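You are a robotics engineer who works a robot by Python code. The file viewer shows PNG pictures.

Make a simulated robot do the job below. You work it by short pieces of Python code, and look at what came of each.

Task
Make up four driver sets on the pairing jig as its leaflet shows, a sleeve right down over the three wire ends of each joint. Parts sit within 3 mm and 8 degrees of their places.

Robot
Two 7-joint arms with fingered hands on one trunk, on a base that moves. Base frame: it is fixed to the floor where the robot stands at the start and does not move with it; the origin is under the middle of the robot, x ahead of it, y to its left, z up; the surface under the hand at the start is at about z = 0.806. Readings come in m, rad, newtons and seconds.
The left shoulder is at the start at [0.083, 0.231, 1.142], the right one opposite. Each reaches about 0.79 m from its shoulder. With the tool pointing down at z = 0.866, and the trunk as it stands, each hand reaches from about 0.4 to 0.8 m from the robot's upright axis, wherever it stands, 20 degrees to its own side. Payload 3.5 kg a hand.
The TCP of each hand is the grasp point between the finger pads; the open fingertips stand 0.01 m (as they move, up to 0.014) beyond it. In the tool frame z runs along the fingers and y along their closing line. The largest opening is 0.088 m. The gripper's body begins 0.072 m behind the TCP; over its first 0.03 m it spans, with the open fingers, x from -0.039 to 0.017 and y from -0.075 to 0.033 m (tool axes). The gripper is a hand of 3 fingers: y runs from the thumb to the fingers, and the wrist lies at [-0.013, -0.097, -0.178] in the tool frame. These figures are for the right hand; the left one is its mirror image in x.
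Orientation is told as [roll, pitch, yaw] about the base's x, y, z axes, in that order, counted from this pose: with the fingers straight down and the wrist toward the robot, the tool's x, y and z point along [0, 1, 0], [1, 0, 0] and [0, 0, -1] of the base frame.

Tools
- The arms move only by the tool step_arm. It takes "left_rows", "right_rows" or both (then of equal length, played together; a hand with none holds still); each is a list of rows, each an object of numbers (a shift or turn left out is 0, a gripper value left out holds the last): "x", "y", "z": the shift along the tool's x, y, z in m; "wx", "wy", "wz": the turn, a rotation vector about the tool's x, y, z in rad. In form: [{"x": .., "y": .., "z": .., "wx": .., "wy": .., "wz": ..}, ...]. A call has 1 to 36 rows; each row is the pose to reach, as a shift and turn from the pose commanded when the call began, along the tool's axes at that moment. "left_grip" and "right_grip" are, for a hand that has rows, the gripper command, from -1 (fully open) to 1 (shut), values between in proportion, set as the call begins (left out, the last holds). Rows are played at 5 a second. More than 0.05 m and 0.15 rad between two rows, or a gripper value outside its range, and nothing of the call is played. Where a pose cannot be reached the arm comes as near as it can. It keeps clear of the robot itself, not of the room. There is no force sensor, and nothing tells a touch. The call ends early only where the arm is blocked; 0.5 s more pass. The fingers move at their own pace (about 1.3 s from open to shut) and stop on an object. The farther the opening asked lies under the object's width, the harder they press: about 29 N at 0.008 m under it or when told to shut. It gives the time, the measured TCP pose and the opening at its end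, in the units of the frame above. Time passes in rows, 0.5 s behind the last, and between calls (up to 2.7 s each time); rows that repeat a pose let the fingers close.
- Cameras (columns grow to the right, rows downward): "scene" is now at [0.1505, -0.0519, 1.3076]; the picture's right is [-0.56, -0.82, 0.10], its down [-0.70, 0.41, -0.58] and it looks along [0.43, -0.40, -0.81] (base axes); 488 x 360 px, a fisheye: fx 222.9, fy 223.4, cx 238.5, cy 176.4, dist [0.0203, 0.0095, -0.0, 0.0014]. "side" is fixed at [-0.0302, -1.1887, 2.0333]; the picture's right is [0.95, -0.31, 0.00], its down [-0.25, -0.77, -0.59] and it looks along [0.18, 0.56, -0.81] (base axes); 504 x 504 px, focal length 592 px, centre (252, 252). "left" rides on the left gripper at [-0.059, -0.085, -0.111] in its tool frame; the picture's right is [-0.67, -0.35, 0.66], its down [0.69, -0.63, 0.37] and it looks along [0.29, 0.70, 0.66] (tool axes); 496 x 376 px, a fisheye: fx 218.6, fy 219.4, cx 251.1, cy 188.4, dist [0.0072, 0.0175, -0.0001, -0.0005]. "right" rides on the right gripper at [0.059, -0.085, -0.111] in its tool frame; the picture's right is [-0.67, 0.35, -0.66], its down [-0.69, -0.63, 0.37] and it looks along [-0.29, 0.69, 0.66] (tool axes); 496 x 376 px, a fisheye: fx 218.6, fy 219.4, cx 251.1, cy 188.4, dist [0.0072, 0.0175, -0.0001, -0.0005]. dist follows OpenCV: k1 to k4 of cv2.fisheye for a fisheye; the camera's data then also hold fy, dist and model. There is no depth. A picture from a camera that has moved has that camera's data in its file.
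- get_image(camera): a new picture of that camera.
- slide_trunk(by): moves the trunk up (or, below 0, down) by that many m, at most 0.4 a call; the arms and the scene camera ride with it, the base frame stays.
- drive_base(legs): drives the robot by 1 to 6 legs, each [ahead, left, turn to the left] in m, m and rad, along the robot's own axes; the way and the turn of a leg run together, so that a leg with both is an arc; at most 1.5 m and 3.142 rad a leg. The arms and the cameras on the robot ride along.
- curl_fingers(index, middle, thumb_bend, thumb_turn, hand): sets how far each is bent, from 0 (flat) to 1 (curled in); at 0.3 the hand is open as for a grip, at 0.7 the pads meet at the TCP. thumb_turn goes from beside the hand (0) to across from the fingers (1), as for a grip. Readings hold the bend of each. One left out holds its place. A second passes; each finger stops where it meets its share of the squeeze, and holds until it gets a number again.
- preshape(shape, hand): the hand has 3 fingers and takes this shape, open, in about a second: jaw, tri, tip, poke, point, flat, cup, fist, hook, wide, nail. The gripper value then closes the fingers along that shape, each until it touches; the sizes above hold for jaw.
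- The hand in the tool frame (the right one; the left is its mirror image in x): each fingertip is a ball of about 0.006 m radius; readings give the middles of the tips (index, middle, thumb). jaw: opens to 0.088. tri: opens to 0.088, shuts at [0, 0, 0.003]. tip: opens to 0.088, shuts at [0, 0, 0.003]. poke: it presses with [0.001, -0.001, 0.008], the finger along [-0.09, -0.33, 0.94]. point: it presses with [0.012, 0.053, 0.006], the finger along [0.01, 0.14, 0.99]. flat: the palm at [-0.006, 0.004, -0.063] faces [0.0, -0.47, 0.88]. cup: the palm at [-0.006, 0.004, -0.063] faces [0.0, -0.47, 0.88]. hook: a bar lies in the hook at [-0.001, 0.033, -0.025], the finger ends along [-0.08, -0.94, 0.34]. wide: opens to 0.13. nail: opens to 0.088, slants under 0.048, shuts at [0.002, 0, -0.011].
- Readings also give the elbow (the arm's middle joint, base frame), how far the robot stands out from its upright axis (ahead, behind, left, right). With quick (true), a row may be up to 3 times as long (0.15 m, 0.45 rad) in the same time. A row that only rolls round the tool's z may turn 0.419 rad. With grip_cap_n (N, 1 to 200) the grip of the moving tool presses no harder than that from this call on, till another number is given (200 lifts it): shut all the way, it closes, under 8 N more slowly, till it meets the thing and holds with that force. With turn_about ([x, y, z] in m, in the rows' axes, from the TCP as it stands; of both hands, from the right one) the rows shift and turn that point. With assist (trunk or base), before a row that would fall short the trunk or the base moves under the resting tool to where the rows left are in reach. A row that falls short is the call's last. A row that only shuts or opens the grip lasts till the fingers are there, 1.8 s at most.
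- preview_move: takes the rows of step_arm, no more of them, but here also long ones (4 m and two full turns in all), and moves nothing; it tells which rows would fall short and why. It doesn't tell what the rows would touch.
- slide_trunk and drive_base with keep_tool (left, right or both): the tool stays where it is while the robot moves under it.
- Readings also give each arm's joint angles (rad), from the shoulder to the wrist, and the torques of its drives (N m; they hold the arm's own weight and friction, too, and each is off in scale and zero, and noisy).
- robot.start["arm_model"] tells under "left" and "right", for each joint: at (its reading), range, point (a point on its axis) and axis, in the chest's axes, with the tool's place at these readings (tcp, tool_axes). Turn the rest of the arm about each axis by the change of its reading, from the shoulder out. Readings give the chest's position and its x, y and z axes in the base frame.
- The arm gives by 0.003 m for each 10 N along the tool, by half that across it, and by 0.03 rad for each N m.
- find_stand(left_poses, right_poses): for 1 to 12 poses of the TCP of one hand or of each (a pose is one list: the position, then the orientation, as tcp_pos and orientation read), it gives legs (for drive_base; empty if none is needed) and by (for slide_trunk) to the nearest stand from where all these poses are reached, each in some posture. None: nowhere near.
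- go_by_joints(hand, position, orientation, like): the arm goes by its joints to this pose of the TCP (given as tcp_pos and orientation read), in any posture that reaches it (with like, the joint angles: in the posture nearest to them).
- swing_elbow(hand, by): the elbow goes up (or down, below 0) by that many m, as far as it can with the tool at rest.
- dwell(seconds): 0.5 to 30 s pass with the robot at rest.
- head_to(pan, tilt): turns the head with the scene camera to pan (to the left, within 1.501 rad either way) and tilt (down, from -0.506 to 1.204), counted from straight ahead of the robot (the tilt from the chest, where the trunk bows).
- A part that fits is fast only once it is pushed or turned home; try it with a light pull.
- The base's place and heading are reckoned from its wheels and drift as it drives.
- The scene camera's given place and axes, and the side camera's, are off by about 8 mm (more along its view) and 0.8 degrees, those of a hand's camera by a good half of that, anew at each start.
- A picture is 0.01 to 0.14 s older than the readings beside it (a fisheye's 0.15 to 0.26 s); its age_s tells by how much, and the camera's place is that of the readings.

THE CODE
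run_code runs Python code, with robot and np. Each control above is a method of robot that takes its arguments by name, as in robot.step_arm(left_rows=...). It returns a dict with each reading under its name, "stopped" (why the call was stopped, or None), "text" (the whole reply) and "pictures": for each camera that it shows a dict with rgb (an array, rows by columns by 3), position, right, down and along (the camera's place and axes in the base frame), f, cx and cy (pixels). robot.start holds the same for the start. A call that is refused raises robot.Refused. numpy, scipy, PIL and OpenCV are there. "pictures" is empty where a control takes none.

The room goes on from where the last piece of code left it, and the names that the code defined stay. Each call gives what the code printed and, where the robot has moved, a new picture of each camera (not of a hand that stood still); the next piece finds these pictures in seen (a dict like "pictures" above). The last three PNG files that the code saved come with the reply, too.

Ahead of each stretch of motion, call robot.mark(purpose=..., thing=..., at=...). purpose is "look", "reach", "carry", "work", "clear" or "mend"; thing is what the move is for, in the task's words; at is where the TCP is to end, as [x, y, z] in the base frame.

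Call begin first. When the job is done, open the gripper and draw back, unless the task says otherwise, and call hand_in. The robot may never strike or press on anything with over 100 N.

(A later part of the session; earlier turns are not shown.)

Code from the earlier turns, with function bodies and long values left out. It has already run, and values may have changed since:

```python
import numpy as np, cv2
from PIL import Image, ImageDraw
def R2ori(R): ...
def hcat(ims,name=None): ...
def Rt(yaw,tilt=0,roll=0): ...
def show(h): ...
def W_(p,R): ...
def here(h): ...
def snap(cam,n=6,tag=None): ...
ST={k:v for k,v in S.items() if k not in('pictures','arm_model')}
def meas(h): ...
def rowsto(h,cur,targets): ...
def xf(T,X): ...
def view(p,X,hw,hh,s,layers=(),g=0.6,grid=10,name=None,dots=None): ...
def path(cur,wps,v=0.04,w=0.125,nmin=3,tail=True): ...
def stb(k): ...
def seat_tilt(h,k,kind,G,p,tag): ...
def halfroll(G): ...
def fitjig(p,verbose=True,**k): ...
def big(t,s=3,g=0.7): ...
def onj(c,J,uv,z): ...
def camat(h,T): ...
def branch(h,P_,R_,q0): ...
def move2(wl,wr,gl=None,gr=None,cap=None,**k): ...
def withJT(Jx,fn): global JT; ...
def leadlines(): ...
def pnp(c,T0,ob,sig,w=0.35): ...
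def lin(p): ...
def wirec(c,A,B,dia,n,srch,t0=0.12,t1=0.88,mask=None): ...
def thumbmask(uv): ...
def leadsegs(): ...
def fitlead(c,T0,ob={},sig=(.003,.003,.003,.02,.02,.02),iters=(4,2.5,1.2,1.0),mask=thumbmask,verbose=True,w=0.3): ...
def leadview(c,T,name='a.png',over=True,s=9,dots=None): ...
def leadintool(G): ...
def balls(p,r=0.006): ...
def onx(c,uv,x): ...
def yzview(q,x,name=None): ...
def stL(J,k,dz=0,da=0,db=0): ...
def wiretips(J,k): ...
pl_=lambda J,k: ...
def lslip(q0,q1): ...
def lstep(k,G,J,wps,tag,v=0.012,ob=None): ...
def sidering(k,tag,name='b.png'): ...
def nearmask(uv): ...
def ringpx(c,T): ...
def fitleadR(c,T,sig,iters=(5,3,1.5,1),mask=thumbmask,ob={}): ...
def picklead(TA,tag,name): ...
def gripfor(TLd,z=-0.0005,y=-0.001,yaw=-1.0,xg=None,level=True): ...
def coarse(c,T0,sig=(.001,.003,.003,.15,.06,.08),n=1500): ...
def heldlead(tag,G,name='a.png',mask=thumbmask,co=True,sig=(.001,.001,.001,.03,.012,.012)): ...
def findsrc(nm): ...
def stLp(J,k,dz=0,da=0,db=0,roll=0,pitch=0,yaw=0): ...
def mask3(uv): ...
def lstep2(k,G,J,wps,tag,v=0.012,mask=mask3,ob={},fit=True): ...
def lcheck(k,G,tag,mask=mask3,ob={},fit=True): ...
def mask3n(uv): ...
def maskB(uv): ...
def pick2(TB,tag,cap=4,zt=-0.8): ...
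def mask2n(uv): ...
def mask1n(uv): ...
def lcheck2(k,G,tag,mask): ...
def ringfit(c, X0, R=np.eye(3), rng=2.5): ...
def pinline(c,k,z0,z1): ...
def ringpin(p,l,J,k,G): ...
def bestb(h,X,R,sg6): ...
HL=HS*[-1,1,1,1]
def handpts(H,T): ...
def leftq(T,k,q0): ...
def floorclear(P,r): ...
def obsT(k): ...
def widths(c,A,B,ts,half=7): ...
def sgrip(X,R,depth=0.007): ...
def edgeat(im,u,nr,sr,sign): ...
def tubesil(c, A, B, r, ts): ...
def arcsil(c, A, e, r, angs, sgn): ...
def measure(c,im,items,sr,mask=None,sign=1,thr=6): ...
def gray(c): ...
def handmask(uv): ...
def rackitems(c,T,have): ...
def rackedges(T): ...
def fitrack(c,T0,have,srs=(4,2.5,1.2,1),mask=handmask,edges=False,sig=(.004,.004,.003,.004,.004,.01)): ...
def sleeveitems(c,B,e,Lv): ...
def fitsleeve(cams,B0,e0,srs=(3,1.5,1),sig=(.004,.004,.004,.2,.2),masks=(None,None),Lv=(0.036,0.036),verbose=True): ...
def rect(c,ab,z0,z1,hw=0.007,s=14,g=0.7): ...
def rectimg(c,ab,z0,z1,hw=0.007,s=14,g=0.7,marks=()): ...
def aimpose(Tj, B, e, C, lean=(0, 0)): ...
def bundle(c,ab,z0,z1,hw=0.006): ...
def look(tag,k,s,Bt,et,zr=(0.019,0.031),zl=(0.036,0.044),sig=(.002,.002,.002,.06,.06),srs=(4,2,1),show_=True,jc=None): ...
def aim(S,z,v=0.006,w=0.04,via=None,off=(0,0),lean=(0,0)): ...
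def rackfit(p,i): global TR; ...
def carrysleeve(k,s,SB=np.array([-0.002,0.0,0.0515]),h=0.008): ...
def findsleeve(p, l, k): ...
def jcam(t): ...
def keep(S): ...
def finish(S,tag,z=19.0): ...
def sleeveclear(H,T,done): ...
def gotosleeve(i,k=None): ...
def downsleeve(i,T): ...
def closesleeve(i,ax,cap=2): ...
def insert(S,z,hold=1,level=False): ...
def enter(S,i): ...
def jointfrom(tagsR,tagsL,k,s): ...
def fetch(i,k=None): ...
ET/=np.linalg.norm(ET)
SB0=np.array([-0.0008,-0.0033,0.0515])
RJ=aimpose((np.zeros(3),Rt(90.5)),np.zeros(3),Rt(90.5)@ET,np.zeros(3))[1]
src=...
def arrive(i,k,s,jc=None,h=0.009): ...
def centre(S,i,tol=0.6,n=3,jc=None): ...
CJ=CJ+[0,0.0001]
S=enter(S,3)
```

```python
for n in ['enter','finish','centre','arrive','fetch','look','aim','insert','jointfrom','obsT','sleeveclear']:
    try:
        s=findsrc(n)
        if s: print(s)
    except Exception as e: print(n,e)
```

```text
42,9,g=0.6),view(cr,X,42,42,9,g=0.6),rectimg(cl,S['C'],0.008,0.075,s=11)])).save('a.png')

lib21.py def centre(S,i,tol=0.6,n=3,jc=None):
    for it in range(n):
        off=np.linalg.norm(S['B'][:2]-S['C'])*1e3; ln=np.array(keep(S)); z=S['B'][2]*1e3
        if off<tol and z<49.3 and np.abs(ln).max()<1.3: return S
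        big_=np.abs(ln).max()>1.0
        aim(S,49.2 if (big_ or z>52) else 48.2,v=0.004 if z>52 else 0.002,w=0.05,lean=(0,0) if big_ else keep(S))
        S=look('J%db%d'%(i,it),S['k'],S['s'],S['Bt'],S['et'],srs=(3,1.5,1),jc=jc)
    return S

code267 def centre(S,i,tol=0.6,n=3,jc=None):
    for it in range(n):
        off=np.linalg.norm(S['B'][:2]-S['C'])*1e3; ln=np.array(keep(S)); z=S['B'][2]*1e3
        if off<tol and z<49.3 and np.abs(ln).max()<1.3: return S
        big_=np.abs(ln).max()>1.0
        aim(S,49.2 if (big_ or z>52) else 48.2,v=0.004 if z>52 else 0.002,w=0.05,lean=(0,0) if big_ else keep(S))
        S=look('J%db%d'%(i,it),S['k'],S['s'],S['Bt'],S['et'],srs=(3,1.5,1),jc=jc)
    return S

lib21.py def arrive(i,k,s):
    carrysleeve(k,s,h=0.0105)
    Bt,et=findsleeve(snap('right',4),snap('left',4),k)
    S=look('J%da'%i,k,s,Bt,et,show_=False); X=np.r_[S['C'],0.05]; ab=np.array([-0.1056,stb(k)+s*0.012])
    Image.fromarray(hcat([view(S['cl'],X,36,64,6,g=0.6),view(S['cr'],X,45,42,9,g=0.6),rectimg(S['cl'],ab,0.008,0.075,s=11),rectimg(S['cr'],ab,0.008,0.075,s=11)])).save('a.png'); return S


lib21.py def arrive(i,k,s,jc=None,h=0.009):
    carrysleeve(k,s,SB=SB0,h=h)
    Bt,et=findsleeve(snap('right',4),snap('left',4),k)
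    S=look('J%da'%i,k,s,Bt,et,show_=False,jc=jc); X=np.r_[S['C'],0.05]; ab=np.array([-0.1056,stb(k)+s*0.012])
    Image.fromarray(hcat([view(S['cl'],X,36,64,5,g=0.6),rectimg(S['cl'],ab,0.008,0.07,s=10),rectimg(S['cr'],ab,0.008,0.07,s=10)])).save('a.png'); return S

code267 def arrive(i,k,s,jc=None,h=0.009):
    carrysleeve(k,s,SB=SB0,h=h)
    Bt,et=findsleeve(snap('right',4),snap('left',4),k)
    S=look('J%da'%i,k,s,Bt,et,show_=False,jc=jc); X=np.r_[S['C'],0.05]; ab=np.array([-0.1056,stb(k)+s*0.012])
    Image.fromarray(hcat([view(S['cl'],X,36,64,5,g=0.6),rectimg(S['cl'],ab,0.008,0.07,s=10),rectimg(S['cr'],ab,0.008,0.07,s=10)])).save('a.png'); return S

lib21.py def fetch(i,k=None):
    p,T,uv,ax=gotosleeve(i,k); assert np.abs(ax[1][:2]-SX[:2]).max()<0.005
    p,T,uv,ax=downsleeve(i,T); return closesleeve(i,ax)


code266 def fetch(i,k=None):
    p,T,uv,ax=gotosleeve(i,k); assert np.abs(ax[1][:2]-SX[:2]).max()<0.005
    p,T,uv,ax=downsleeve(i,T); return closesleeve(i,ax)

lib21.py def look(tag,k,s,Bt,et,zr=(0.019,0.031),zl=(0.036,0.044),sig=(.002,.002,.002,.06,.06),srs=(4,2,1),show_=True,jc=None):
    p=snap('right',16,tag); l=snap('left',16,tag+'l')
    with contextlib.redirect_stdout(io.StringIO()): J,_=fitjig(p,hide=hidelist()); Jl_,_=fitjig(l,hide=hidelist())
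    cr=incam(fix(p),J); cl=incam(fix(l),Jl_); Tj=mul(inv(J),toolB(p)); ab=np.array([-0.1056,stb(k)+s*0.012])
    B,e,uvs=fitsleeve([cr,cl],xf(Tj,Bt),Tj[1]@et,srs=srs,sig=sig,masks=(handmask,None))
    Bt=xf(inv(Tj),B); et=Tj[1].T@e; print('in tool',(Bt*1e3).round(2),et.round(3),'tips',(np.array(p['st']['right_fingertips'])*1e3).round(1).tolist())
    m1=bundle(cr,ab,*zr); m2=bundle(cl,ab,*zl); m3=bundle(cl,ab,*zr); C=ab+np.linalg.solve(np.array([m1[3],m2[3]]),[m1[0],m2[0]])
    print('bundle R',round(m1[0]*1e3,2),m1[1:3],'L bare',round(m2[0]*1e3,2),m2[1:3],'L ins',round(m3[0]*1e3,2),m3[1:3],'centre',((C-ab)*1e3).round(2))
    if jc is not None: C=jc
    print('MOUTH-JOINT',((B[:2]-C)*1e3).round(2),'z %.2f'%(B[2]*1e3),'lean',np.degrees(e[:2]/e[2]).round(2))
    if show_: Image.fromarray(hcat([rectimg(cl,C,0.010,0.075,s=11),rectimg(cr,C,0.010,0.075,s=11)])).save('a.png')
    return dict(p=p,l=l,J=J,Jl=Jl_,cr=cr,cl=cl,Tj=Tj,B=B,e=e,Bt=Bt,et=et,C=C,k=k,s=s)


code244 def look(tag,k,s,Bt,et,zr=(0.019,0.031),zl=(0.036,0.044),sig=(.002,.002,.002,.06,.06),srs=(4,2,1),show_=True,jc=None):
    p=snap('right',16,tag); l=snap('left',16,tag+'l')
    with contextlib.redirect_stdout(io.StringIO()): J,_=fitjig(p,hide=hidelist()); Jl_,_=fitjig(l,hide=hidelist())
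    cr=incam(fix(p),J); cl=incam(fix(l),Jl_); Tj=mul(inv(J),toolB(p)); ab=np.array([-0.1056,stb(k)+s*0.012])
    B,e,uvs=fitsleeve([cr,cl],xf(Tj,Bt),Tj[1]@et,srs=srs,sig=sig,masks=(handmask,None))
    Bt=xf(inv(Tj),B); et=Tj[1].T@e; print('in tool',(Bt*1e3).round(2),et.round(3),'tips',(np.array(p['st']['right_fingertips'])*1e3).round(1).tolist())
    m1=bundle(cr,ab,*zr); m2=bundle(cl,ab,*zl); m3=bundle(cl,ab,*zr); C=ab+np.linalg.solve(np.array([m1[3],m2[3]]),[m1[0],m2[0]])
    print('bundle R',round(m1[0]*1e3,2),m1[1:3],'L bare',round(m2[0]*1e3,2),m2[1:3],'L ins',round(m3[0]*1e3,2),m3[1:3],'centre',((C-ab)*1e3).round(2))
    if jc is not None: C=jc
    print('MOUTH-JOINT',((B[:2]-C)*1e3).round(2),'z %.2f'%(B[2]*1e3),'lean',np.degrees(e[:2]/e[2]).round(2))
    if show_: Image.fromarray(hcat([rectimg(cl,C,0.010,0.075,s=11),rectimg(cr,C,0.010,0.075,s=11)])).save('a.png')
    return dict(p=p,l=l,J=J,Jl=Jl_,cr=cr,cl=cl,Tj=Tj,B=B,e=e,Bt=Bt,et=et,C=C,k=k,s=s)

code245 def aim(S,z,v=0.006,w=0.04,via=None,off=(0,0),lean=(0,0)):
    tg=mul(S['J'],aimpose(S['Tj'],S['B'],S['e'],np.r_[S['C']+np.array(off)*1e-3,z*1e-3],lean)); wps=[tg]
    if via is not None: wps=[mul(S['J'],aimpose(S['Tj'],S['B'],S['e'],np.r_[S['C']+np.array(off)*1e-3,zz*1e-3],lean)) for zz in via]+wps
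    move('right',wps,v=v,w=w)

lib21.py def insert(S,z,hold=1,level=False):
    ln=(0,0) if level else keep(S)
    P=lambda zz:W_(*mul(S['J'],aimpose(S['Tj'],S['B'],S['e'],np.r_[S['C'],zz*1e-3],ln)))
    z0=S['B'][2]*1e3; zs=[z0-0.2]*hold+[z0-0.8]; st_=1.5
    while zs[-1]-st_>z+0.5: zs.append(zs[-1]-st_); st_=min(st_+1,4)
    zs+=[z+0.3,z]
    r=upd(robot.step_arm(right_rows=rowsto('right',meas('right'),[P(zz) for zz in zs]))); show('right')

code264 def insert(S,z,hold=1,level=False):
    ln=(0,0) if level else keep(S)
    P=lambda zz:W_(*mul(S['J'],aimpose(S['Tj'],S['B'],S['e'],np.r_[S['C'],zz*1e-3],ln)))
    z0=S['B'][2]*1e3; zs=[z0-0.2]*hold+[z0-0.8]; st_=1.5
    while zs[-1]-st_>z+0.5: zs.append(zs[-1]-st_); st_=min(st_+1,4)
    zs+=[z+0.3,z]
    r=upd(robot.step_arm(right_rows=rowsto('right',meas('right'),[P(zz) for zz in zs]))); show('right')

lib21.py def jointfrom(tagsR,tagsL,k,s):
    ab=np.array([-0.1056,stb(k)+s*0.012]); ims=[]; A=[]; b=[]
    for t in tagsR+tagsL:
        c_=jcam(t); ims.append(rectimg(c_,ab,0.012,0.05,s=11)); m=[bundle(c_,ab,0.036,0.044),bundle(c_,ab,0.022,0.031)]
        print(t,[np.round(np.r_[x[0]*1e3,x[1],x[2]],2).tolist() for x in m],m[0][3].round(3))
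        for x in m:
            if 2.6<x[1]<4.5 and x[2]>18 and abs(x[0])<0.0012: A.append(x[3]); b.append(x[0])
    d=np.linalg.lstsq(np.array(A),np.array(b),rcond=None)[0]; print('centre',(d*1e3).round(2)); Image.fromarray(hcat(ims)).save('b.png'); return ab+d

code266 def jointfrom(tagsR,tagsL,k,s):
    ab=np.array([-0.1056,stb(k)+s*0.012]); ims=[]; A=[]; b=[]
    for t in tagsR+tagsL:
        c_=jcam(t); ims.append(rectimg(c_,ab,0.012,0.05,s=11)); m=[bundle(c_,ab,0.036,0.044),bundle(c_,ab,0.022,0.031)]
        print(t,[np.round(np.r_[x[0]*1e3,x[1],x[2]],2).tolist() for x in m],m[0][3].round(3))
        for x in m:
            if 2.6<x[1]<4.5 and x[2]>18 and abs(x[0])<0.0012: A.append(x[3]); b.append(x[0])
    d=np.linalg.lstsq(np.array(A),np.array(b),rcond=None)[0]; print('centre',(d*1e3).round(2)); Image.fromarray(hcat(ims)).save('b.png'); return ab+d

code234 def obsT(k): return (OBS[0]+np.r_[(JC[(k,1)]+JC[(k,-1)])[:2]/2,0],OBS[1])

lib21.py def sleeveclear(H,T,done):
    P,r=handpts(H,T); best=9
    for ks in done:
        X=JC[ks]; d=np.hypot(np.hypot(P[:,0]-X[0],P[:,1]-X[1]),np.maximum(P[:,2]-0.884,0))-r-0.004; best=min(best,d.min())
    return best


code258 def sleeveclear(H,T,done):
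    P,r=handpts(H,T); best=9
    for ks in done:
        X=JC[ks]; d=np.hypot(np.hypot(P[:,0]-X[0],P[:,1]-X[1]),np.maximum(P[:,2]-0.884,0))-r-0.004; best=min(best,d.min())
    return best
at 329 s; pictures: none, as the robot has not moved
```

```python
s=open('lib21.py').read()
import re
for n in ['enter','finish','gotosleeve','downsleeve','closesleeve','rackfit','fitrack','carrysleeve']:
    ms=[m.start() for m in re.finditer(r'def %s\('%n,s)]
    if ms:
        a=ms[-1]; m=re.search(r'\n(?=\S)',s[a+5:]); print(s[a:a+5+(m.start() if m else 2000)]); print()
X=np.r_[S['C'],0.036]
Image.fromarray(hcat([view(S['cl'],X,24,30,14,g=0.6),view(S['cr'],X,24,30,14,g=0.6)])).save('a.png')
```

```text
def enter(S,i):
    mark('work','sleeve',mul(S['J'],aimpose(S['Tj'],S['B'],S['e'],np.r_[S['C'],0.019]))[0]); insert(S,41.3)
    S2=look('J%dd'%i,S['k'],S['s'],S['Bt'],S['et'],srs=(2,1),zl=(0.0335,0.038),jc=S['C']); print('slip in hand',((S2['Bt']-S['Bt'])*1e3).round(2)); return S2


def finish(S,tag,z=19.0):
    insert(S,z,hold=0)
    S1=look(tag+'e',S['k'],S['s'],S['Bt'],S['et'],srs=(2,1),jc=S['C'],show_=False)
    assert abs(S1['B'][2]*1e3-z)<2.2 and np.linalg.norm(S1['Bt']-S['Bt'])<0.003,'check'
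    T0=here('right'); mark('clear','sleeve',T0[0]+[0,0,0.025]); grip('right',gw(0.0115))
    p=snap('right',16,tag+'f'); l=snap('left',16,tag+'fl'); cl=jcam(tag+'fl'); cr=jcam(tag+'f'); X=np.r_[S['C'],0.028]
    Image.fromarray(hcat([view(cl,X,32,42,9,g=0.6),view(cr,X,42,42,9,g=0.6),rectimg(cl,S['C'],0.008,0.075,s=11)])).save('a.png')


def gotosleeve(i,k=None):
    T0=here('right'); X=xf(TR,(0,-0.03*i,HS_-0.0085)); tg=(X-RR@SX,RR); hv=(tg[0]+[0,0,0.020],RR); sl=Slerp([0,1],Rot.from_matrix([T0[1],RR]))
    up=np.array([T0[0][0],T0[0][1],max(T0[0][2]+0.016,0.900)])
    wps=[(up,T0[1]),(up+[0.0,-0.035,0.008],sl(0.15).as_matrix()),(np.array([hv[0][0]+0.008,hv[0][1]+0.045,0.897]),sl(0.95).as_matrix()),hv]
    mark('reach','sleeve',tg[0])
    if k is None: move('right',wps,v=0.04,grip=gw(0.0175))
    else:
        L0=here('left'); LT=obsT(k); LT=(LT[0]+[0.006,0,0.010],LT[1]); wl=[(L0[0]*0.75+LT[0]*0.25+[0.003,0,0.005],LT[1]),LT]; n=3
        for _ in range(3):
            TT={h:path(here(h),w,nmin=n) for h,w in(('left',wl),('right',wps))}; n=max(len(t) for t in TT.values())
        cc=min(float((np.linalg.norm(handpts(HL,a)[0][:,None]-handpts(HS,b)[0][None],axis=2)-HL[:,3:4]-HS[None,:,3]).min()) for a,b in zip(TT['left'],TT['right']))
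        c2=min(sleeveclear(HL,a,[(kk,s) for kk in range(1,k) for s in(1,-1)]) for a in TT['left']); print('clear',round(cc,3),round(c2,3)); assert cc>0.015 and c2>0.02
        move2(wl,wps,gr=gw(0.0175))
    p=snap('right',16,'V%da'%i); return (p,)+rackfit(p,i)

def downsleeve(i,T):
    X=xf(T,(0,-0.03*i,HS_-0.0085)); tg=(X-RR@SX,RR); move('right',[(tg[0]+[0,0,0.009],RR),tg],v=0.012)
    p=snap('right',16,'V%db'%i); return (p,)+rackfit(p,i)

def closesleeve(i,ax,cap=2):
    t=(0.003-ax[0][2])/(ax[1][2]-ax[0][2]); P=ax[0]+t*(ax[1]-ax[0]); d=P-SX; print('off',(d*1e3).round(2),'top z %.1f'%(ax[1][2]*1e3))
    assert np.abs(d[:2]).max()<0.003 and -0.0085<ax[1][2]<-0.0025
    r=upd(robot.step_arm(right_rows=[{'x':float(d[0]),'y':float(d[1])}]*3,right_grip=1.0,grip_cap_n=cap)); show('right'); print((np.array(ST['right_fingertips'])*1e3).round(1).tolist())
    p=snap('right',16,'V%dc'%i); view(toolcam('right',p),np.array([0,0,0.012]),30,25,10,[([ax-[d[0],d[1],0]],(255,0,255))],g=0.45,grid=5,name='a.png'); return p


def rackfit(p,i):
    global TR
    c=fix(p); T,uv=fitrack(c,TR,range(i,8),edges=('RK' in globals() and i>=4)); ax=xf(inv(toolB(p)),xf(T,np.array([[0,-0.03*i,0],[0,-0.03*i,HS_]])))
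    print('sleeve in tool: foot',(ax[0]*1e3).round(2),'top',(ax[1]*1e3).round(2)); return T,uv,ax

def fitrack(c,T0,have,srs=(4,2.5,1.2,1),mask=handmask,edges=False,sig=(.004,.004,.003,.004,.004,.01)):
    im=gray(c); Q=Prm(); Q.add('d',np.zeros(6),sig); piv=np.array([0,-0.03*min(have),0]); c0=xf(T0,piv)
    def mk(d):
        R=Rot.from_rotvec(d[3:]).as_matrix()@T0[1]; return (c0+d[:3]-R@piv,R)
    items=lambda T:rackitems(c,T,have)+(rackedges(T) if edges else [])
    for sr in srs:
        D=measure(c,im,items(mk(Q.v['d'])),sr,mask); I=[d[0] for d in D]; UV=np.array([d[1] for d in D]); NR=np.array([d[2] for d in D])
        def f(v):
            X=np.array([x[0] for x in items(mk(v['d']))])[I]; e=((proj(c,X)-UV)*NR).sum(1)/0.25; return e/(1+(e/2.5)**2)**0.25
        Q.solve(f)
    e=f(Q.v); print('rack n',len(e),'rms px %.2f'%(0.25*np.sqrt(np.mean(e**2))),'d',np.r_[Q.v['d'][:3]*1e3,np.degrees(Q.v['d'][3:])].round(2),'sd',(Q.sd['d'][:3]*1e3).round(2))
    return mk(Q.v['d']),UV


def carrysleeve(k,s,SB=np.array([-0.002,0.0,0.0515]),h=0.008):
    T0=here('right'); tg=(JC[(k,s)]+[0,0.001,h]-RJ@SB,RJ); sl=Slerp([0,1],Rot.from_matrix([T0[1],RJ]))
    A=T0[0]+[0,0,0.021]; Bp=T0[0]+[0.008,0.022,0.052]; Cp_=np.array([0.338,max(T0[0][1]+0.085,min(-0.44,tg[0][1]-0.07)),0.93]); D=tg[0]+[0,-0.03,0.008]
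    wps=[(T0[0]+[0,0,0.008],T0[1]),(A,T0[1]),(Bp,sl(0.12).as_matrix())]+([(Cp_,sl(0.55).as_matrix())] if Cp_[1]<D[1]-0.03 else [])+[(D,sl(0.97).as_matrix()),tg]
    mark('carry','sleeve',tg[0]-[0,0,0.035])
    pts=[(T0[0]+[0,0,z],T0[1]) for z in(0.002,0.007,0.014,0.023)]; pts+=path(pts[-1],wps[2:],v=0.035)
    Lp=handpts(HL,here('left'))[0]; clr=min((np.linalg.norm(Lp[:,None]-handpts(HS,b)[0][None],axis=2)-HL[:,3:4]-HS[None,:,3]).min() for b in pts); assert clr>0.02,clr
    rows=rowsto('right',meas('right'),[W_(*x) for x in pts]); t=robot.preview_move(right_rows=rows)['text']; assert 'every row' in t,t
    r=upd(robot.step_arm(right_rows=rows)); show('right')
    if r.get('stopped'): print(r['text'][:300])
at 329 s; pictures: a.png
```

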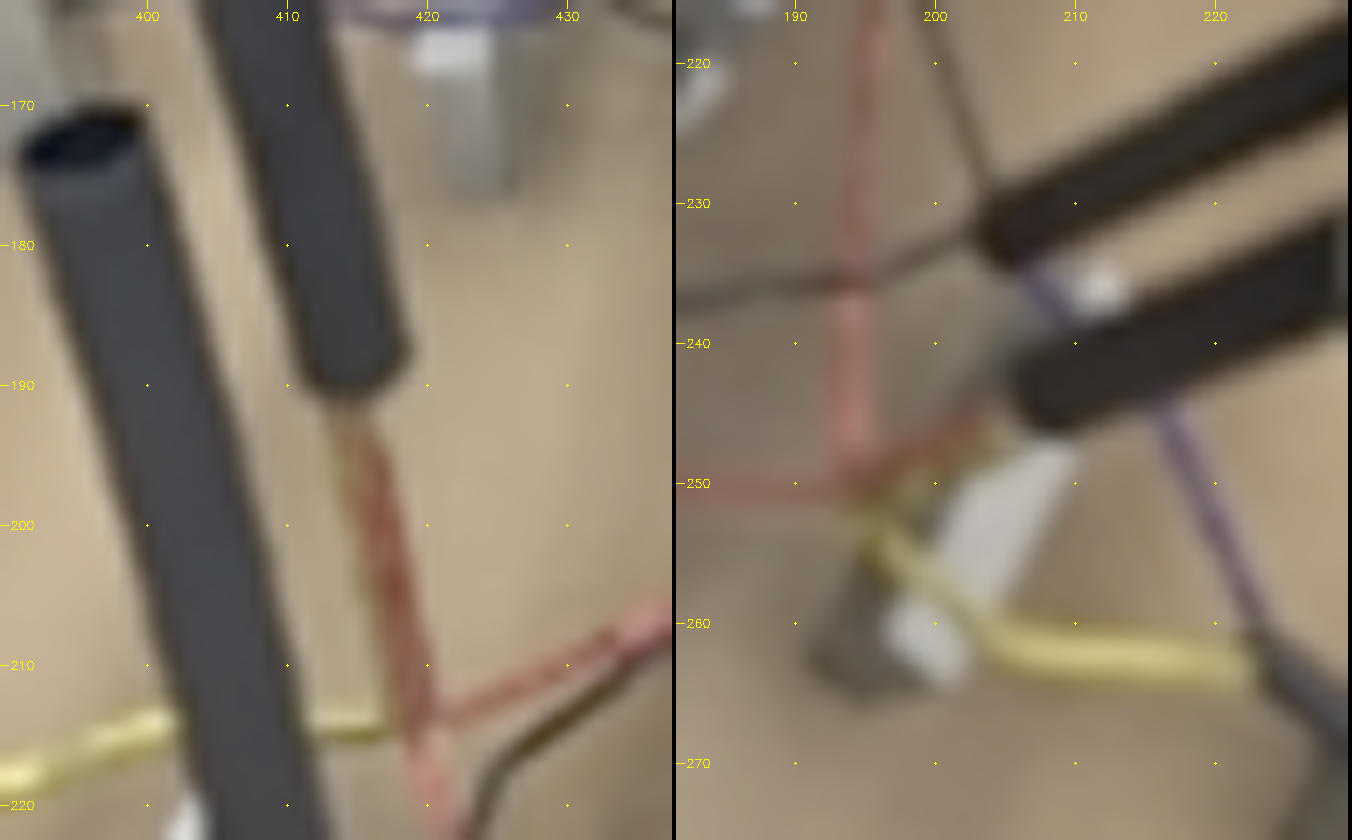

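```python
finish(S,'J3',19.5)
```

```text
right bench [ 0.3501 -0.2067  0.8836] rpy [-0.4 -4.4 90.7] open 0.0009 q [1.2, 0.51, -0.98, 1.84, -2.17, 1.3, 2.52] elb [ 0.27 -0.59  1.  ]
sleeve n [27, 39] rms px 0.13 B [-104.48   38.17   20.76] lean deg [0.34 0.27] sd [0.05 0.07 0.08 0.15 0.28]
in tool [-1.4  -2.61 49.77] [-0.011  0.081 -0.997] tips [[5.1, 4.1, 2.7], [-10.0, 5.0, 2.4], [1.1, -6.7, 2.2]]
bundle R 0.92 (np.float64(4.55), np.float64(17.5)) L bare -2.68 (np.float64(2.35), np.float64(11.6)) L ins -1.02 (np.float64(4.55), np.float64(16.4)) centre [2.18 1.82]
MOUTH-JOINT [ 1.03 -0.05] z 20.76 lean [0.34 0.27]
right bench [ 0.3501 -0.2067  0.8837] rpy [-0.5 -4.4 90.7] open 0.0153 q [1.2, 0.51, -0.98, 1.84, -2.17, 1.3, 2.52] elb [ 0.27 -0.59  1.  ]
[[0.0054, 0.0128, 0.0035], [-0.0085, 0.0133, 0.0035], [0.0006, -0.0128, 0.0023]]
at 333 s; pictures: scene, right, side, a.png
```

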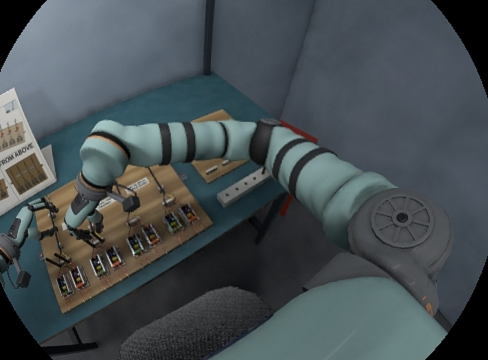

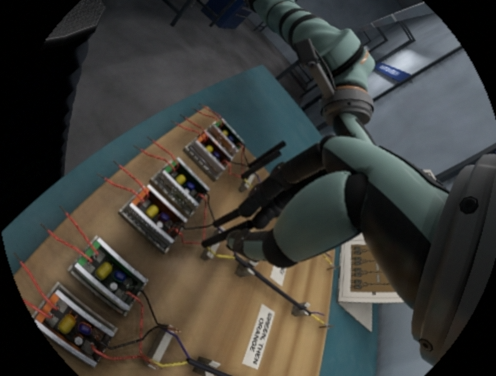

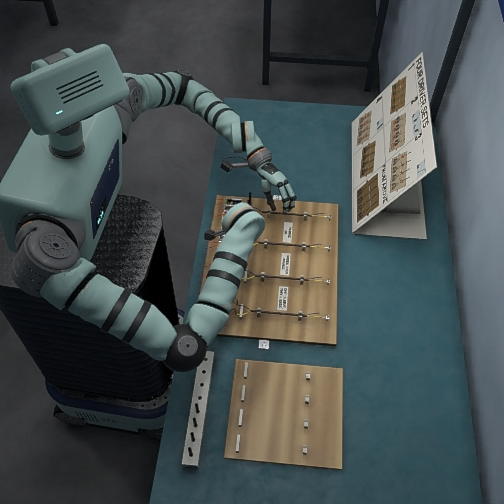

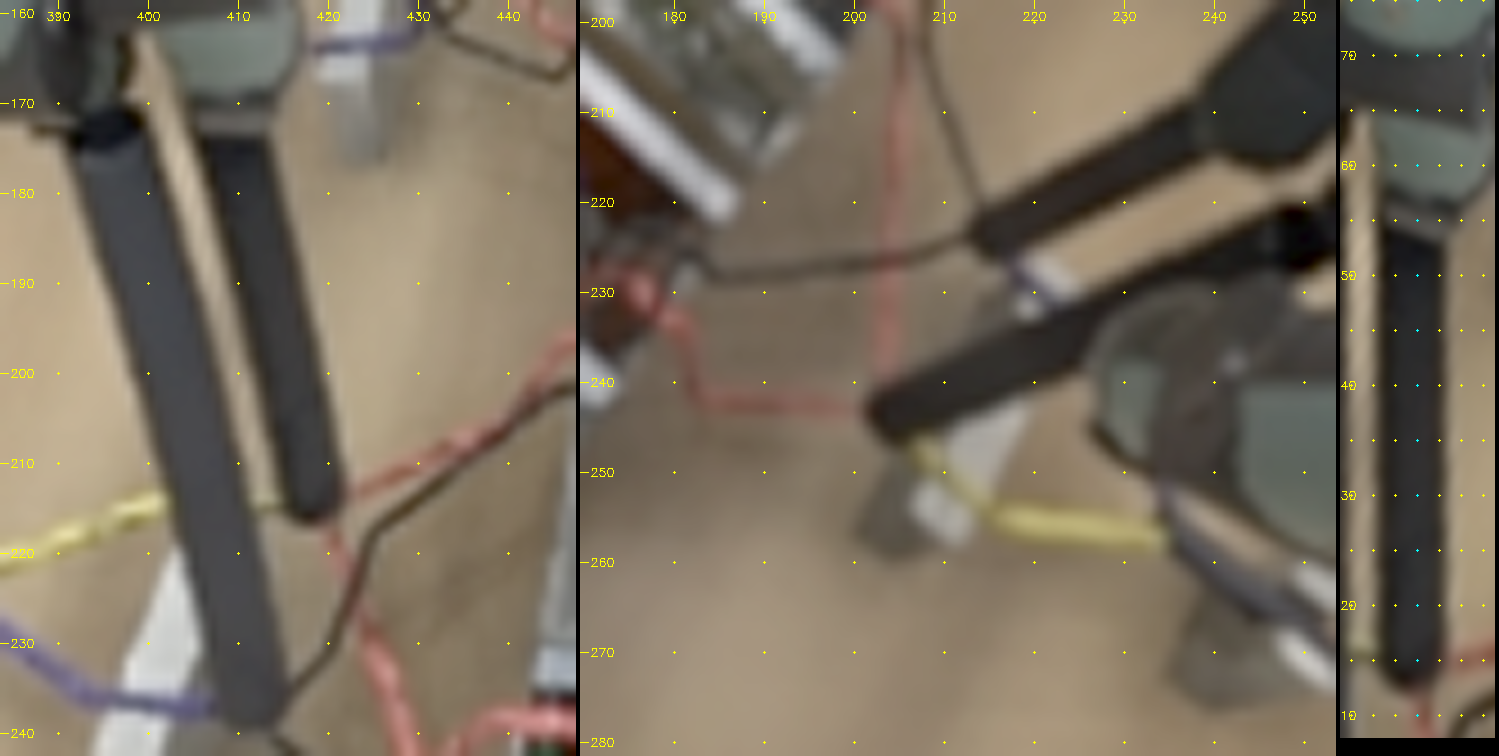

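```python
for k in (3,4):
    LT=obsT(k); LT=(LT[0]+[0.006,0,0.010],LT[1]); L0=here('left')
    pts=path(L0,[(L0[0]*0.75+LT[0]*0.25+[0.003,0,0.005],LT[1]),LT])
    rows=rowsto('left',meas('left'),[W_(*x) for x in pts])
    print(k,LT[0].round(3),robot.preview_move(left_rows=rows)['text'][:400])
    print('sleeve clr',min(sleeveclear(HL,a,[(kk,s) for kk in range(1,k) for s in(1,-1)]) for a in pts))
show('left')
print(findsrc('rackitems')); print(findsrc('rackedges')); print(findsrc('branch'))
```

```text
3 [ 0.432 -0.226  0.884] every row is in reach
left fingertips at the last pose, as now bent (base frame): [[0.308, -0.401, 0.891], [0.32, -0.394, 0.888], [0.291, -0.367, 0.871]]
sleeve clr 0.02824428498309386
4 [ 0.433 -0.326  0.884] left hand would fall short: row 5, 6, 7, 8, 9 (row 5: the arm would meet the other arm; short by 0.02 m and 0.0 rad; the last pose is in reach with the trunk moved by -0.15 m; with assist the robot looks for a place from which the rows are in reach)
left fingertips at the last pose, as now bent (base frame): [[0.267, -0.492, 0.891], [0.28, -0.486, 0.888], [0.251, -0.459, 0.871]]
sleeve clr 0.028043116785335633
left bench [ 0.4324 -0.1258  0.8854] rpy [-17.2 -28.9 -31.4] open 0.0288 q [0.34, 1.05, -0.37, 2.18, 1.06, -0.61, 0.58] elb [0.12 0.22 0.96]
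lib21.py def rackitems(c,T,have):
    ez=T[1][:,2]; it=[]
    for i in range(8):
        A=xf(T,(0,-0.03*i,0))
        if i in have:
            B=A+HS_*ez; it+=tubesil(c,A,B,RO,np.linspace(0.22,0.9,6))+arcsil(c,A,ez,RF,[-80,-50,-20,0,20,50,80],-1)+arcsil(c,B,ez,RO,[-50,-25,0,25,50],1)
    return it

code238 def rackitems(c,T,have):
    ez=T[1][:,2]; it=[]
    for i in range(8):
        A=xf(T,(0,-0.03*i,0))
        if i in have:
            B=A+HS_*ez; it+=tubesil(c,A,B,RO,np.linspace(0.22,0.9,6))+arcsil(c,A,ez,RF,[-80,-50,-20,0,20,50,80],-1)+arcsil(c,B,ez,RO,[-50,-25,0,25,50],1)
    return it

None
lib21.py def rackedges(T):
    a0,a1,b0,b1=RK; ex,ey=T[1][:,0],T[1][:,1]
    return [(xf(T,(a1,b,0)),-ex,ey) for b in np.linspace(b0,b1,40)[1:-1]]+[(xf(T,(a,b1,0)),-ey,ex) for a in np.linspace(a0,a1,8)[1:-1]]+[(xf(T,(a,b0,0)),ey,ex) for a in np.linspace(a0,a1,8)[1:-1]]

code238 def rackedges(T):
    a0,a1,b0,b1=RK; ex,ey=T[1][:,0],T[1][:,1]
    return [(xf(T,(a1,b,0)),-ex,ey) for b in np.linspace(b0,b1,40)[1:-1]]+[(xf(T,(a,b1,0)),-ey,ex) for a in np.linspace(a0,a1,8)[1:-1]]+[(xf(T,(a,b0,0)),ey,ex) for a in np.linspace(a0,a1,8)[1:-1]]

None
code135 def branch(h,P_,R_,q0):
    Q,E=sols(h,st,np.array(P_),R_)
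    if not len(Q): return None
    i=np.abs(Q-q0).max(1).argmin(); return Q[i].round(2),round(margin(h,Q[i]),2)

None
at 333 s; pictures: scene, side
```

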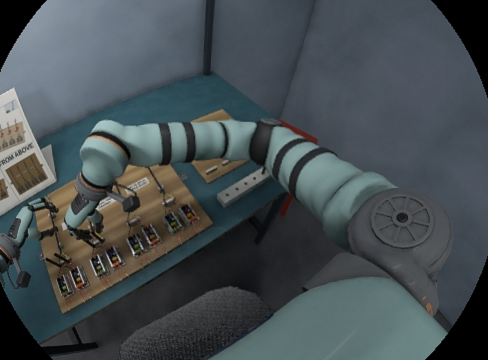

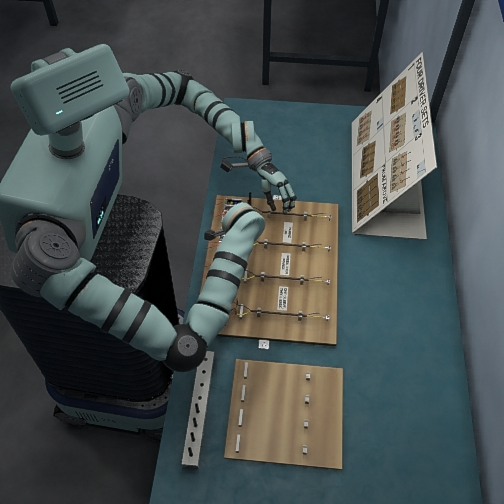

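```python
print(HL.shape, HL[-12:].round(3))
for k in (2,3,4):
    LT=obsT(k); LT=(LT[0]+[0.006,0,0.010],LT[1])
    print(k,'cam',xf(LT,np.array([-0.059,-0.085,-0.111])).round(3),'wrist',xf(LT,np.array([0.013,-0.097,-0.178])).round(3), 'floor',floorclear(HL,LT) if True else '')
    print(branch('left',*W_(*LT),np.array(ST['left_joints'])) if 'left_joints' in ST else list(ST.keys()))
```

```text
(13, 4) [[-0.     0.02   0.     0.016]
 [-0.    -0.022  0.     0.01 ]
 [-0.     0.035 -0.02   0.018]
 [-0.     0.04  -0.05   0.022]
 [-0.    -0.035 -0.035  0.016]
 [ 0.005  0.01  -0.08   0.03 ]
 [ 0.005 -0.035 -0.085  0.03 ]
 [ 0.01  -0.04  -0.115  0.04 ]
 [ 0.013 -0.07  -0.15   0.045]
 [ 0.013 -0.097 -0.178  0.05 ]
 [-0.059 -0.085 -0.111  0.025]
 [-0.04  -0.09  -0.14   0.02 ]]
Traceback (most recent call last):
  File "code274", line 4, in <module>
    print(k,'cam',xf(LT,np.array([-0.059,-0.085,-0.111])).round(3),'wrist',xf(LT,np.array([0.013,-0.097,-0.178])).round(3), 'floor',floorclear(HL,LT) if True else '')
                                                                                                                                    ~~~~~~~~~~^^^^^^^
  File "code233", line 2, in floorclear
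    u=P[:,0]; d1=np.hypot(np.maximum(np.abs(u)-0.004,0),np.maximum(P[:,2]-0.88,0))-r
                 ~~~~~~~~~~~~~~~~~~~~~~~~~~~~~~~~~~~~~~~~~~~~~~~~~~~~~~~~~~~~~~~~~^~
ValueError: setting an array element with a sequence. The requested array has an inhomogeneous shape after 2 dimensions. The detected shape was (2, 3) + inhomogeneous part.
at 333 s; pictures: none, as the robot has not moved
```

```python
print(list(ST.keys()))
for k in (2,3,4):
    LT=obsT(k); LT=(LT[0]+[0.006,0,0.010],LT[1])
    print(k,'cam',xf(LT,np.array([-0.059,-0.085,-0.111])).round(3),'wrist',xf(LT,np.array([0.013,-0.097,-0.178])).round(3))
print(findsrc('show')); print(findsrc('move2'))
```

```text
['stopped', 'text', 't', 'left_tcp_pos', 'left_orientation', 'left_opening', 'left_shape', 'left_bend', 'left_fingertips', 'left_joint angles', 'left_joint torques', 'left_elbow', 'right_tcp_pos', 'right_orientation', 'right_opening', 'right_shape', 'right_bend', 'right_fingertips', 'right_joint angles', 'right_joint torques', 'right_elbow', 'trunk travel left (down, up)', 'robot x, y, heading', 'stands out', 'chest position', 'chest axes', 'head pan, tilt', "right joints allow a turn about the tool's z of", "left joints allow a turn about the tool's z of"]
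2 cam [ 0.305 -0.076  0.951] wrist [0.325 0.016 0.983]
3 cam [ 0.306 -0.176  0.951] wrist [ 0.325 -0.084  0.983]
4 cam [ 0.307 -0.276  0.951] wrist [ 0.326 -0.185  0.983]
lib4.py def show(h):
    p,R=meas(h); Rb=Rz(-ANG)@R
    print(h,'bench',toB(p).round(4),'rpy',np.degrees(R2ori(Rb)).round(1),'open',ST[h+'_opening'],'q',np.round(ST[h+'_joint angles'],2).tolist(),'elb',toB(ST[h+'_elbow']).round(2))

code11 def show(h):
    p,R=meas(h); Rb=Rz(-ANG)@R
    print(h,'bench',toB(p).round(4),'rpy',np.degrees(R2ori(Rb)).round(1),'open',ST[h+'_opening'],'q',np.round(ST[h+'_joint angles'],2).tolist(),'elb',toB(ST[h+'_elbow']).round(2))

None
lib15.py def move2(wl,wr,gl=None,gr=None,cap=None,**k):
    W={'left':wl,'right':wr}; n=3
    for _ in range(3):
        T={h:path(meas(h),[W_(*x) for x in W[h]],nmin=n,**k) for h in W}; n=max(len(t) for t in T.values())
        if len({len(t) for t in T.values()})==1: break
    assert n<=36
    kw={h+'_rows':rowsto(h,meas(h),T[h]) for h in W}
    t=robot.preview_move(**kw)['text']
    if 'short' in t or 'every row' not in t: raise RuntimeError(t)
    if gl is not None: kw['left_grip']=gl
    if gr is not None: kw['right_grip']=gr
    if cap is not None: kw['grip_cap_n']=cap
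    r=upd(robot.step_arm(**kw))
    if r.get('stopped') or 'short' in r['text']: print(r['text'][:400])
    show('left'); show('right'); return r

code137 def move2(wl,wr,gl=None,gr=None,cap=None,**k):
    W={'left':wl,'right':wr}; n=3
    for _ in range(3):
        T={h:path(meas(h),[W_(*x) for x in W[h]],nmin=n,**k) for h in W}; n=max(len(t) for t in T.values())
        if len({len(t) for t in T.values()})==1: break
    assert n<=36
    kw={h+'_rows':rowsto(h,meas(h),T[h]) for h in W}
    t=robot.preview_move(**kw)['text']
    if 'short' in t or 'every row' not in t: raise RuntimeError(t)
    if gl is not None: kw['left_grip']=gl
    if gr is not None: kw['right_grip']=gr
    if cap is not None: kw['grip_cap_n']=cap
    r=upd(robot.step_arm(**kw))
    if r.get('stopped') or 'short' in r['text']: print(r['text'][:400])
    show('left'); show('right'); return r

None
at 333 s; pictures: none, as the robot has not moved
```

```python
p=fetch(4,3)
```

```text
clear 0.054 0.028
left bench [ 0.4311 -0.2269  0.8829] rpy [-17.1 -28.9 -31.4] open 0.0288 q [0.49, 0.7, -0.5, 2.18, 0.8, -0.93, 0.81] elb [0.16 0.14 0.89]
right bench [ 0.2982 -0.6437  0.876 ] rpy [-0.2 -0.1 67.2] open 0.0194 q [-0.02, 1.66, -0.06, 1.99, -1.3, 1.06, 1.76] elb [ 0.   -0.81  1.13]
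rack n 90 rms px 0.18 d [-1.46  0.31  0.14 -0.02 -0.49 -0.03] sd [0.1  0.04 0.15]
sleeve in tool: foot [-0.86  1.11 51.84] top [-0.7   1.03 13.94]
right bench [ 0.2966 -0.6429  0.8575] rpy [-0.1 -0.1 66.7] open 0.0194 q [0.01, 1.62, -0.13, 1.98, -1.33, 1.03, 1.77] elb [ 0.   -0.81  1.12]
rack n 79 rms px 0.16 d [-2.13  0.9  -0.63  0.06 -0.45 -0.11] sd [0.11 0.04 0.14]
sleeve in tool: foot [-1.98  1.24 34.04] top [-1.8   1.18 -3.86]
off [ 0.06 -0.31  0.  ] top z -3.9
right bench [ 0.2966 -0.6445  0.8571] rpy [-0.2 -0.1 66.7] open 0.0007 q [0.0, 1.62, -0.13, 1.98, -1.33, 1.03, 1.77] elb [ 0.   -0.81  1.12]
[[4.8, 4.1, 3.4], [-10.4, 5.4, 3.2], [0.1, -7.8, 2.2]]
at 339 s; pictures: scene, right, left, side, a.png
```

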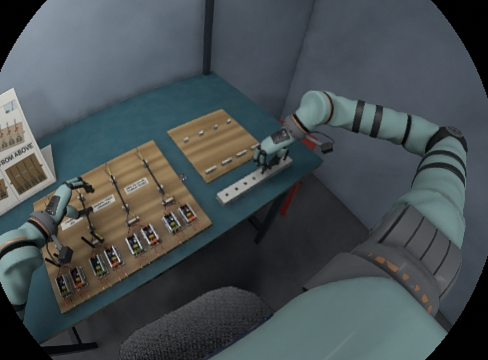

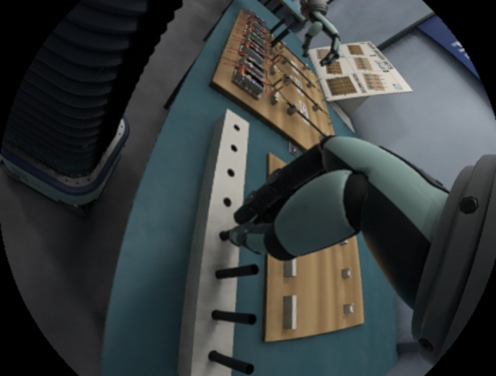

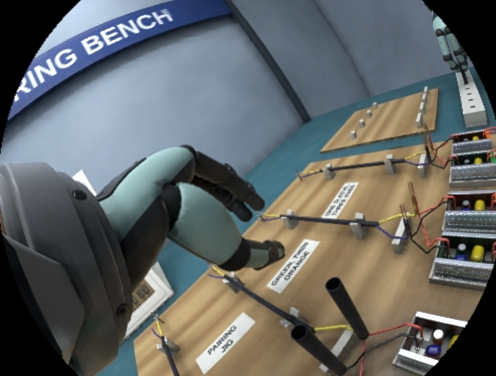

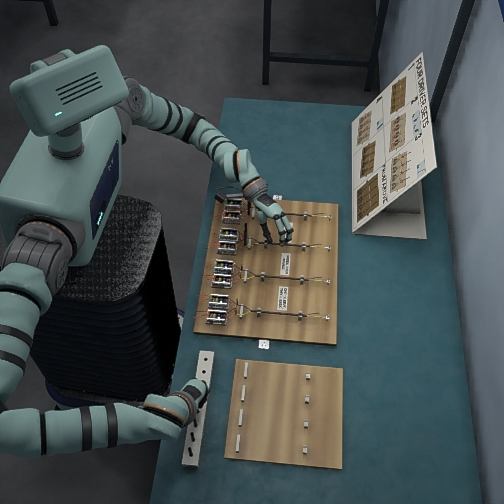

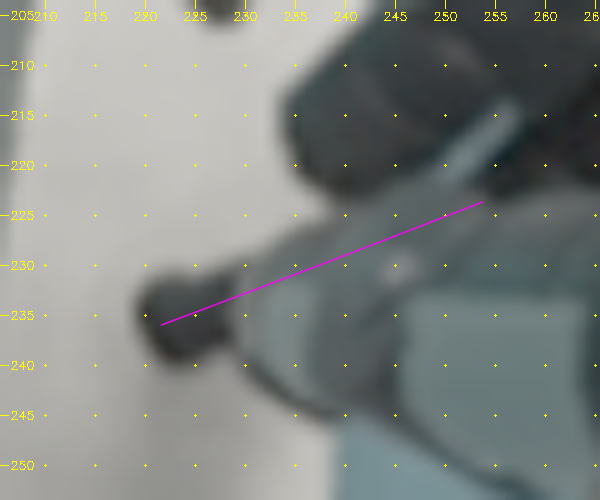

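```python
snap('left',16,'L3a'); S=arrive(4,3,1)
```

```text
right bench [ 0.3532 -0.2846  0.9178] rpy [-1.6 -5.9 90.4] open 0.0006 q [1.15, 0.76, -0.87, 2.01, -2.02, 1.31, 2.44] elb [ 0.25 -0.66  1.02]
sleeve n [27, 39] rms px 0.16 B [-100.75  -33.91   54.59] lean deg [-1.68 -5.21] sd [0.05 0.07 0.07 0.17 0.29]
in tool [-3.18  0.24 51.26] [ 0.006  0.011 -1.   ] tips [[5.1, 3.0, 2.1], [-9.8, 7.7, 2.4], [0.2, -7.1, 1.7]]
bundle R 0.15 (np.float64(3.6), np.float64(37.0)) L bare -0.28 (np.float64(3.05), np.float64(33.8)) L ins -0.38 (np.float64(3.55), np.float64(52.5)) centre [0.25 0.12]
MOUTH-JOINT [4.6  4.04] z 54.59 lean [-1.68 -5.21]
at 344 s; pictures: scene, right, side, a.png
```

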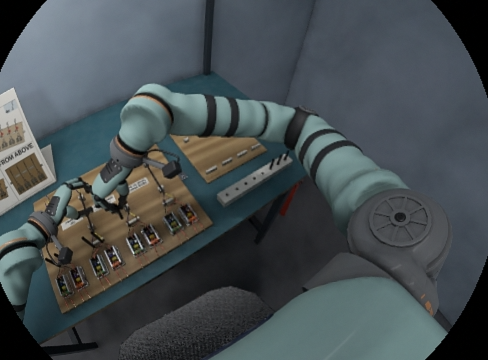

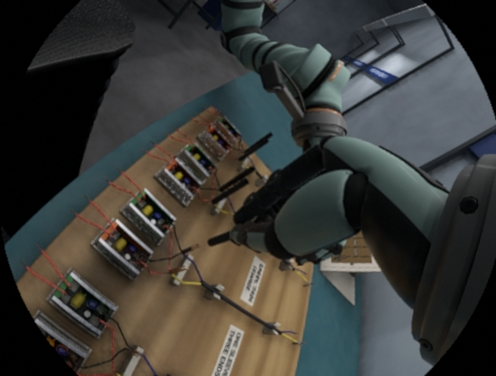

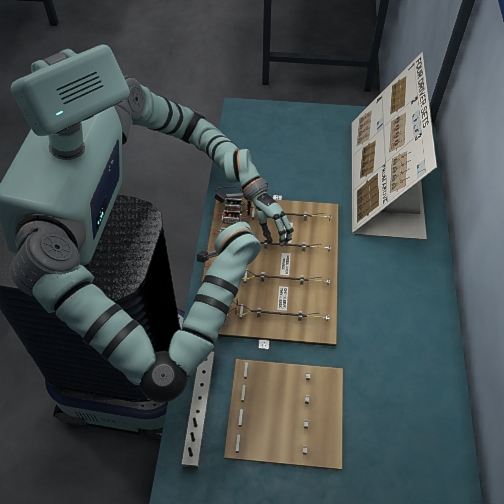

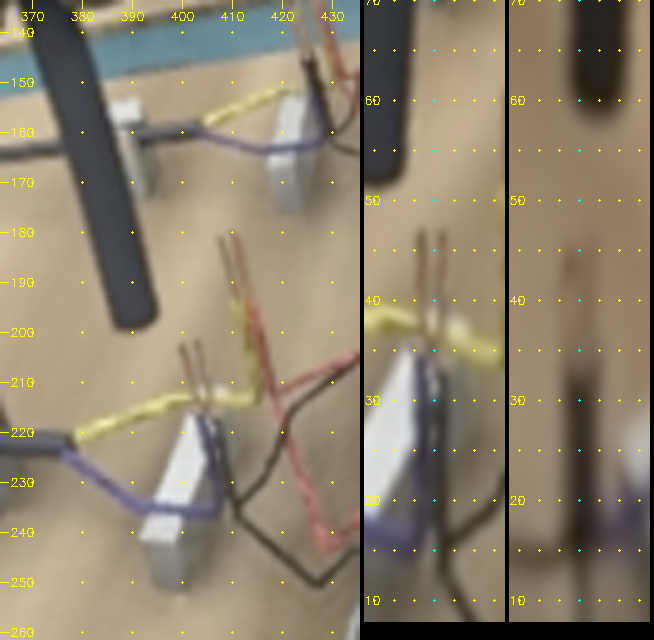

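```python
S=centre(S,4,tol=0.7)
```

```text
right bench [ 0.3483 -0.2832  0.9133] rpy [ 0.6 -0.6 90.2] open 0.0006 q [1.22, 0.74, -0.93, 1.98, -2.04, 1.39, 2.47] elb [ 0.26 -0.64  1.03]
sleeve n [27, 39] rms px 0.13 B [-104.81  -38.6    49.32] lean deg [0.05 0.07] sd [0.05 0.07 0.07 0.16 0.27]
in tool [-3.26  0.11 51.18] [ 0.006  0.018 -1.   ] tips [[5.1, 3.0, 2.1], [-9.8, 7.7, 2.4], [0.2, -7.1, 1.7]]
bundle R 0.2 (np.float64(3.6), np.float64(40.3)) L bare -0.28 (np.float64(3.35), np.float64(29.4)) L ins -0.38 (np.float64(3.55), np.float64(51.1)) centre [0.28 0.06]
MOUTH-JOINT [ 0.51 -0.58] z 49.32 lean [0.05 0.07]
right bench [ 0.3488 -0.2828  0.913 ] rpy [ 0.5 -0.7 90.2] open 0.0006 q [1.22, 0.74, -0.93, 1.98, -2.04, 1.39, 2.47] elb [ 0.26 -0.64  1.03]
sleeve n [27, 39] rms px 0.14 B [-106.5   -38.61   47.85] lean deg [0.48 0.39] sd [0.05 0.07 0.07 0.17 0.29]
in tool [-3.18  0.07 51.33] [ 0.004  0.017 -1.   ] tips [[5.1, 3.0, 2.1], [-9.8, 7.7, 2.4], [0.2, -7.1, 1.7]]
bundle R 0.08 (np.float64(3.55), np.float64(38.5)) L bare -0.38 (np.float64(3.15), np.float64(31.8)) L ins -0.4 (np.float64(3.5), np.float64(49.4)) centre [0.28 0.28]
MOUTH-JOINT [-1.18 -0.82] z 47.85 lean [0.48 0.39]
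right bench [ 0.3496 -0.2823  0.9117] rpy [ 0.5 -0.7 90.3] open 0.0006 q [1.22, 0.74, -0.93, 1.98, -2.04, 1.39, 2.47] elb [ 0.26 -0.65  1.03]
sleeve n [27, 39] rms px 0.14 B [-105.45  -37.82   47.88] lean deg [0.52 0.06] sd [0.05 0.07 0.08 0.17 0.29]
in tool [-3.13  0.08 51.34] [ 0.003  0.012 -1.   ] tips [[5.1, 3.0, 2.1], [-9.8, 7.7, 2.4], [0.2, -7.1, 1.7]]
bundle R 0.18 (np.float64(3.65), np.float64(39.0)) L bare -0.25 (np.float64(3.1), np.float64(32.9)) L ins -0.38 (np.float64(3.55), np.float64(48.1)) centre [0.25 0.06]
MOUTH-JOINT [-0.1   0.19] z 47.88 lean [0.52 0.06]
at 346 s; pictures: scene, right, side, a.png
```

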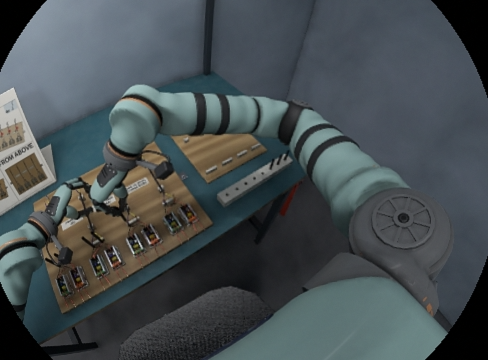

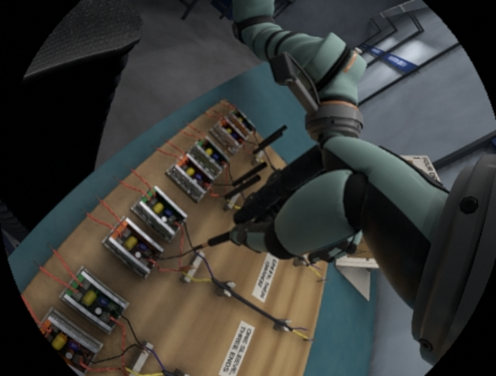

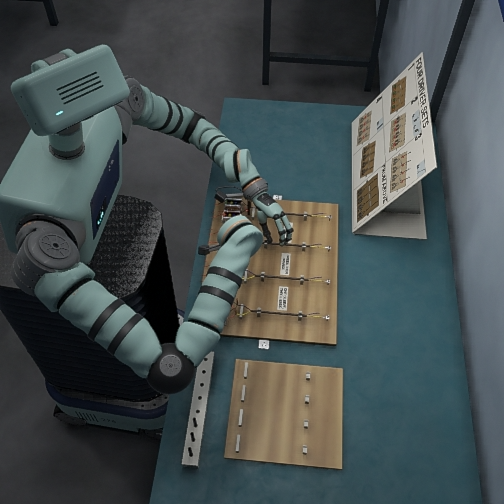

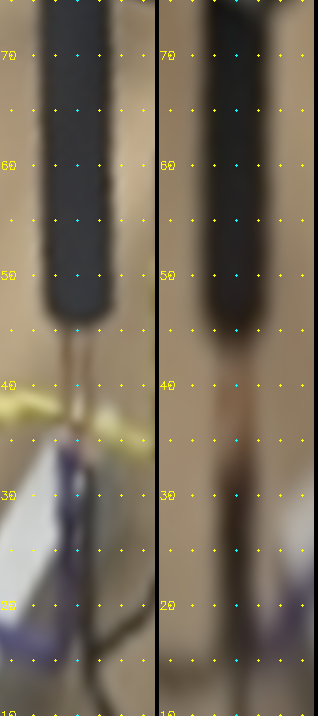

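```python
S=enter(S,4)
X=np.r_[S['C'],0.036]
Image.fromarray(hcat([view(S['cl'],X,24,30,11,g=0.6),view(S['cr'],X,24,30,11,g=0.6)])).save('b.png')
```

```text
right bench [ 0.3498 -0.2827  0.9054] rpy [ 0.5 -0.6 90.3] open 0.0006 q [1.21, 0.74, -0.93, 1.97, -2.05, 1.38, 2.46] elb [ 0.26 -0.65  1.03]
sleeve n [27, 39] rms px 0.14 B [-104.86  -38.1    42.29] lean deg [0.52 0.06] sd [0.05 0.07 0.08 0.17 0.29]
in tool [-3.17  0.12 51.4 ] [ 0.004  0.012 -1.   ] tips [[5.1, 3.0, 2.1], [-9.8, 7.7, 2.4], [0.2, -7.1, 1.7]]
bundle R 0.18 (np.float64(3.65), np.float64(40.7)) L bare -0.35 (np.float64(3.1), np.float64(42.8)) L ins -0.4 (np.float64(3.5), np.float64(45.8)) centre [0.31 0.16]
MOUTH-JOINT [ 0.49 -0.08] z 42.29 lean [0.52 0.06]
slip in hand [-0.04  0.04  0.06]
at 347 s; pictures: scene, right, side, a.png, b.png
```

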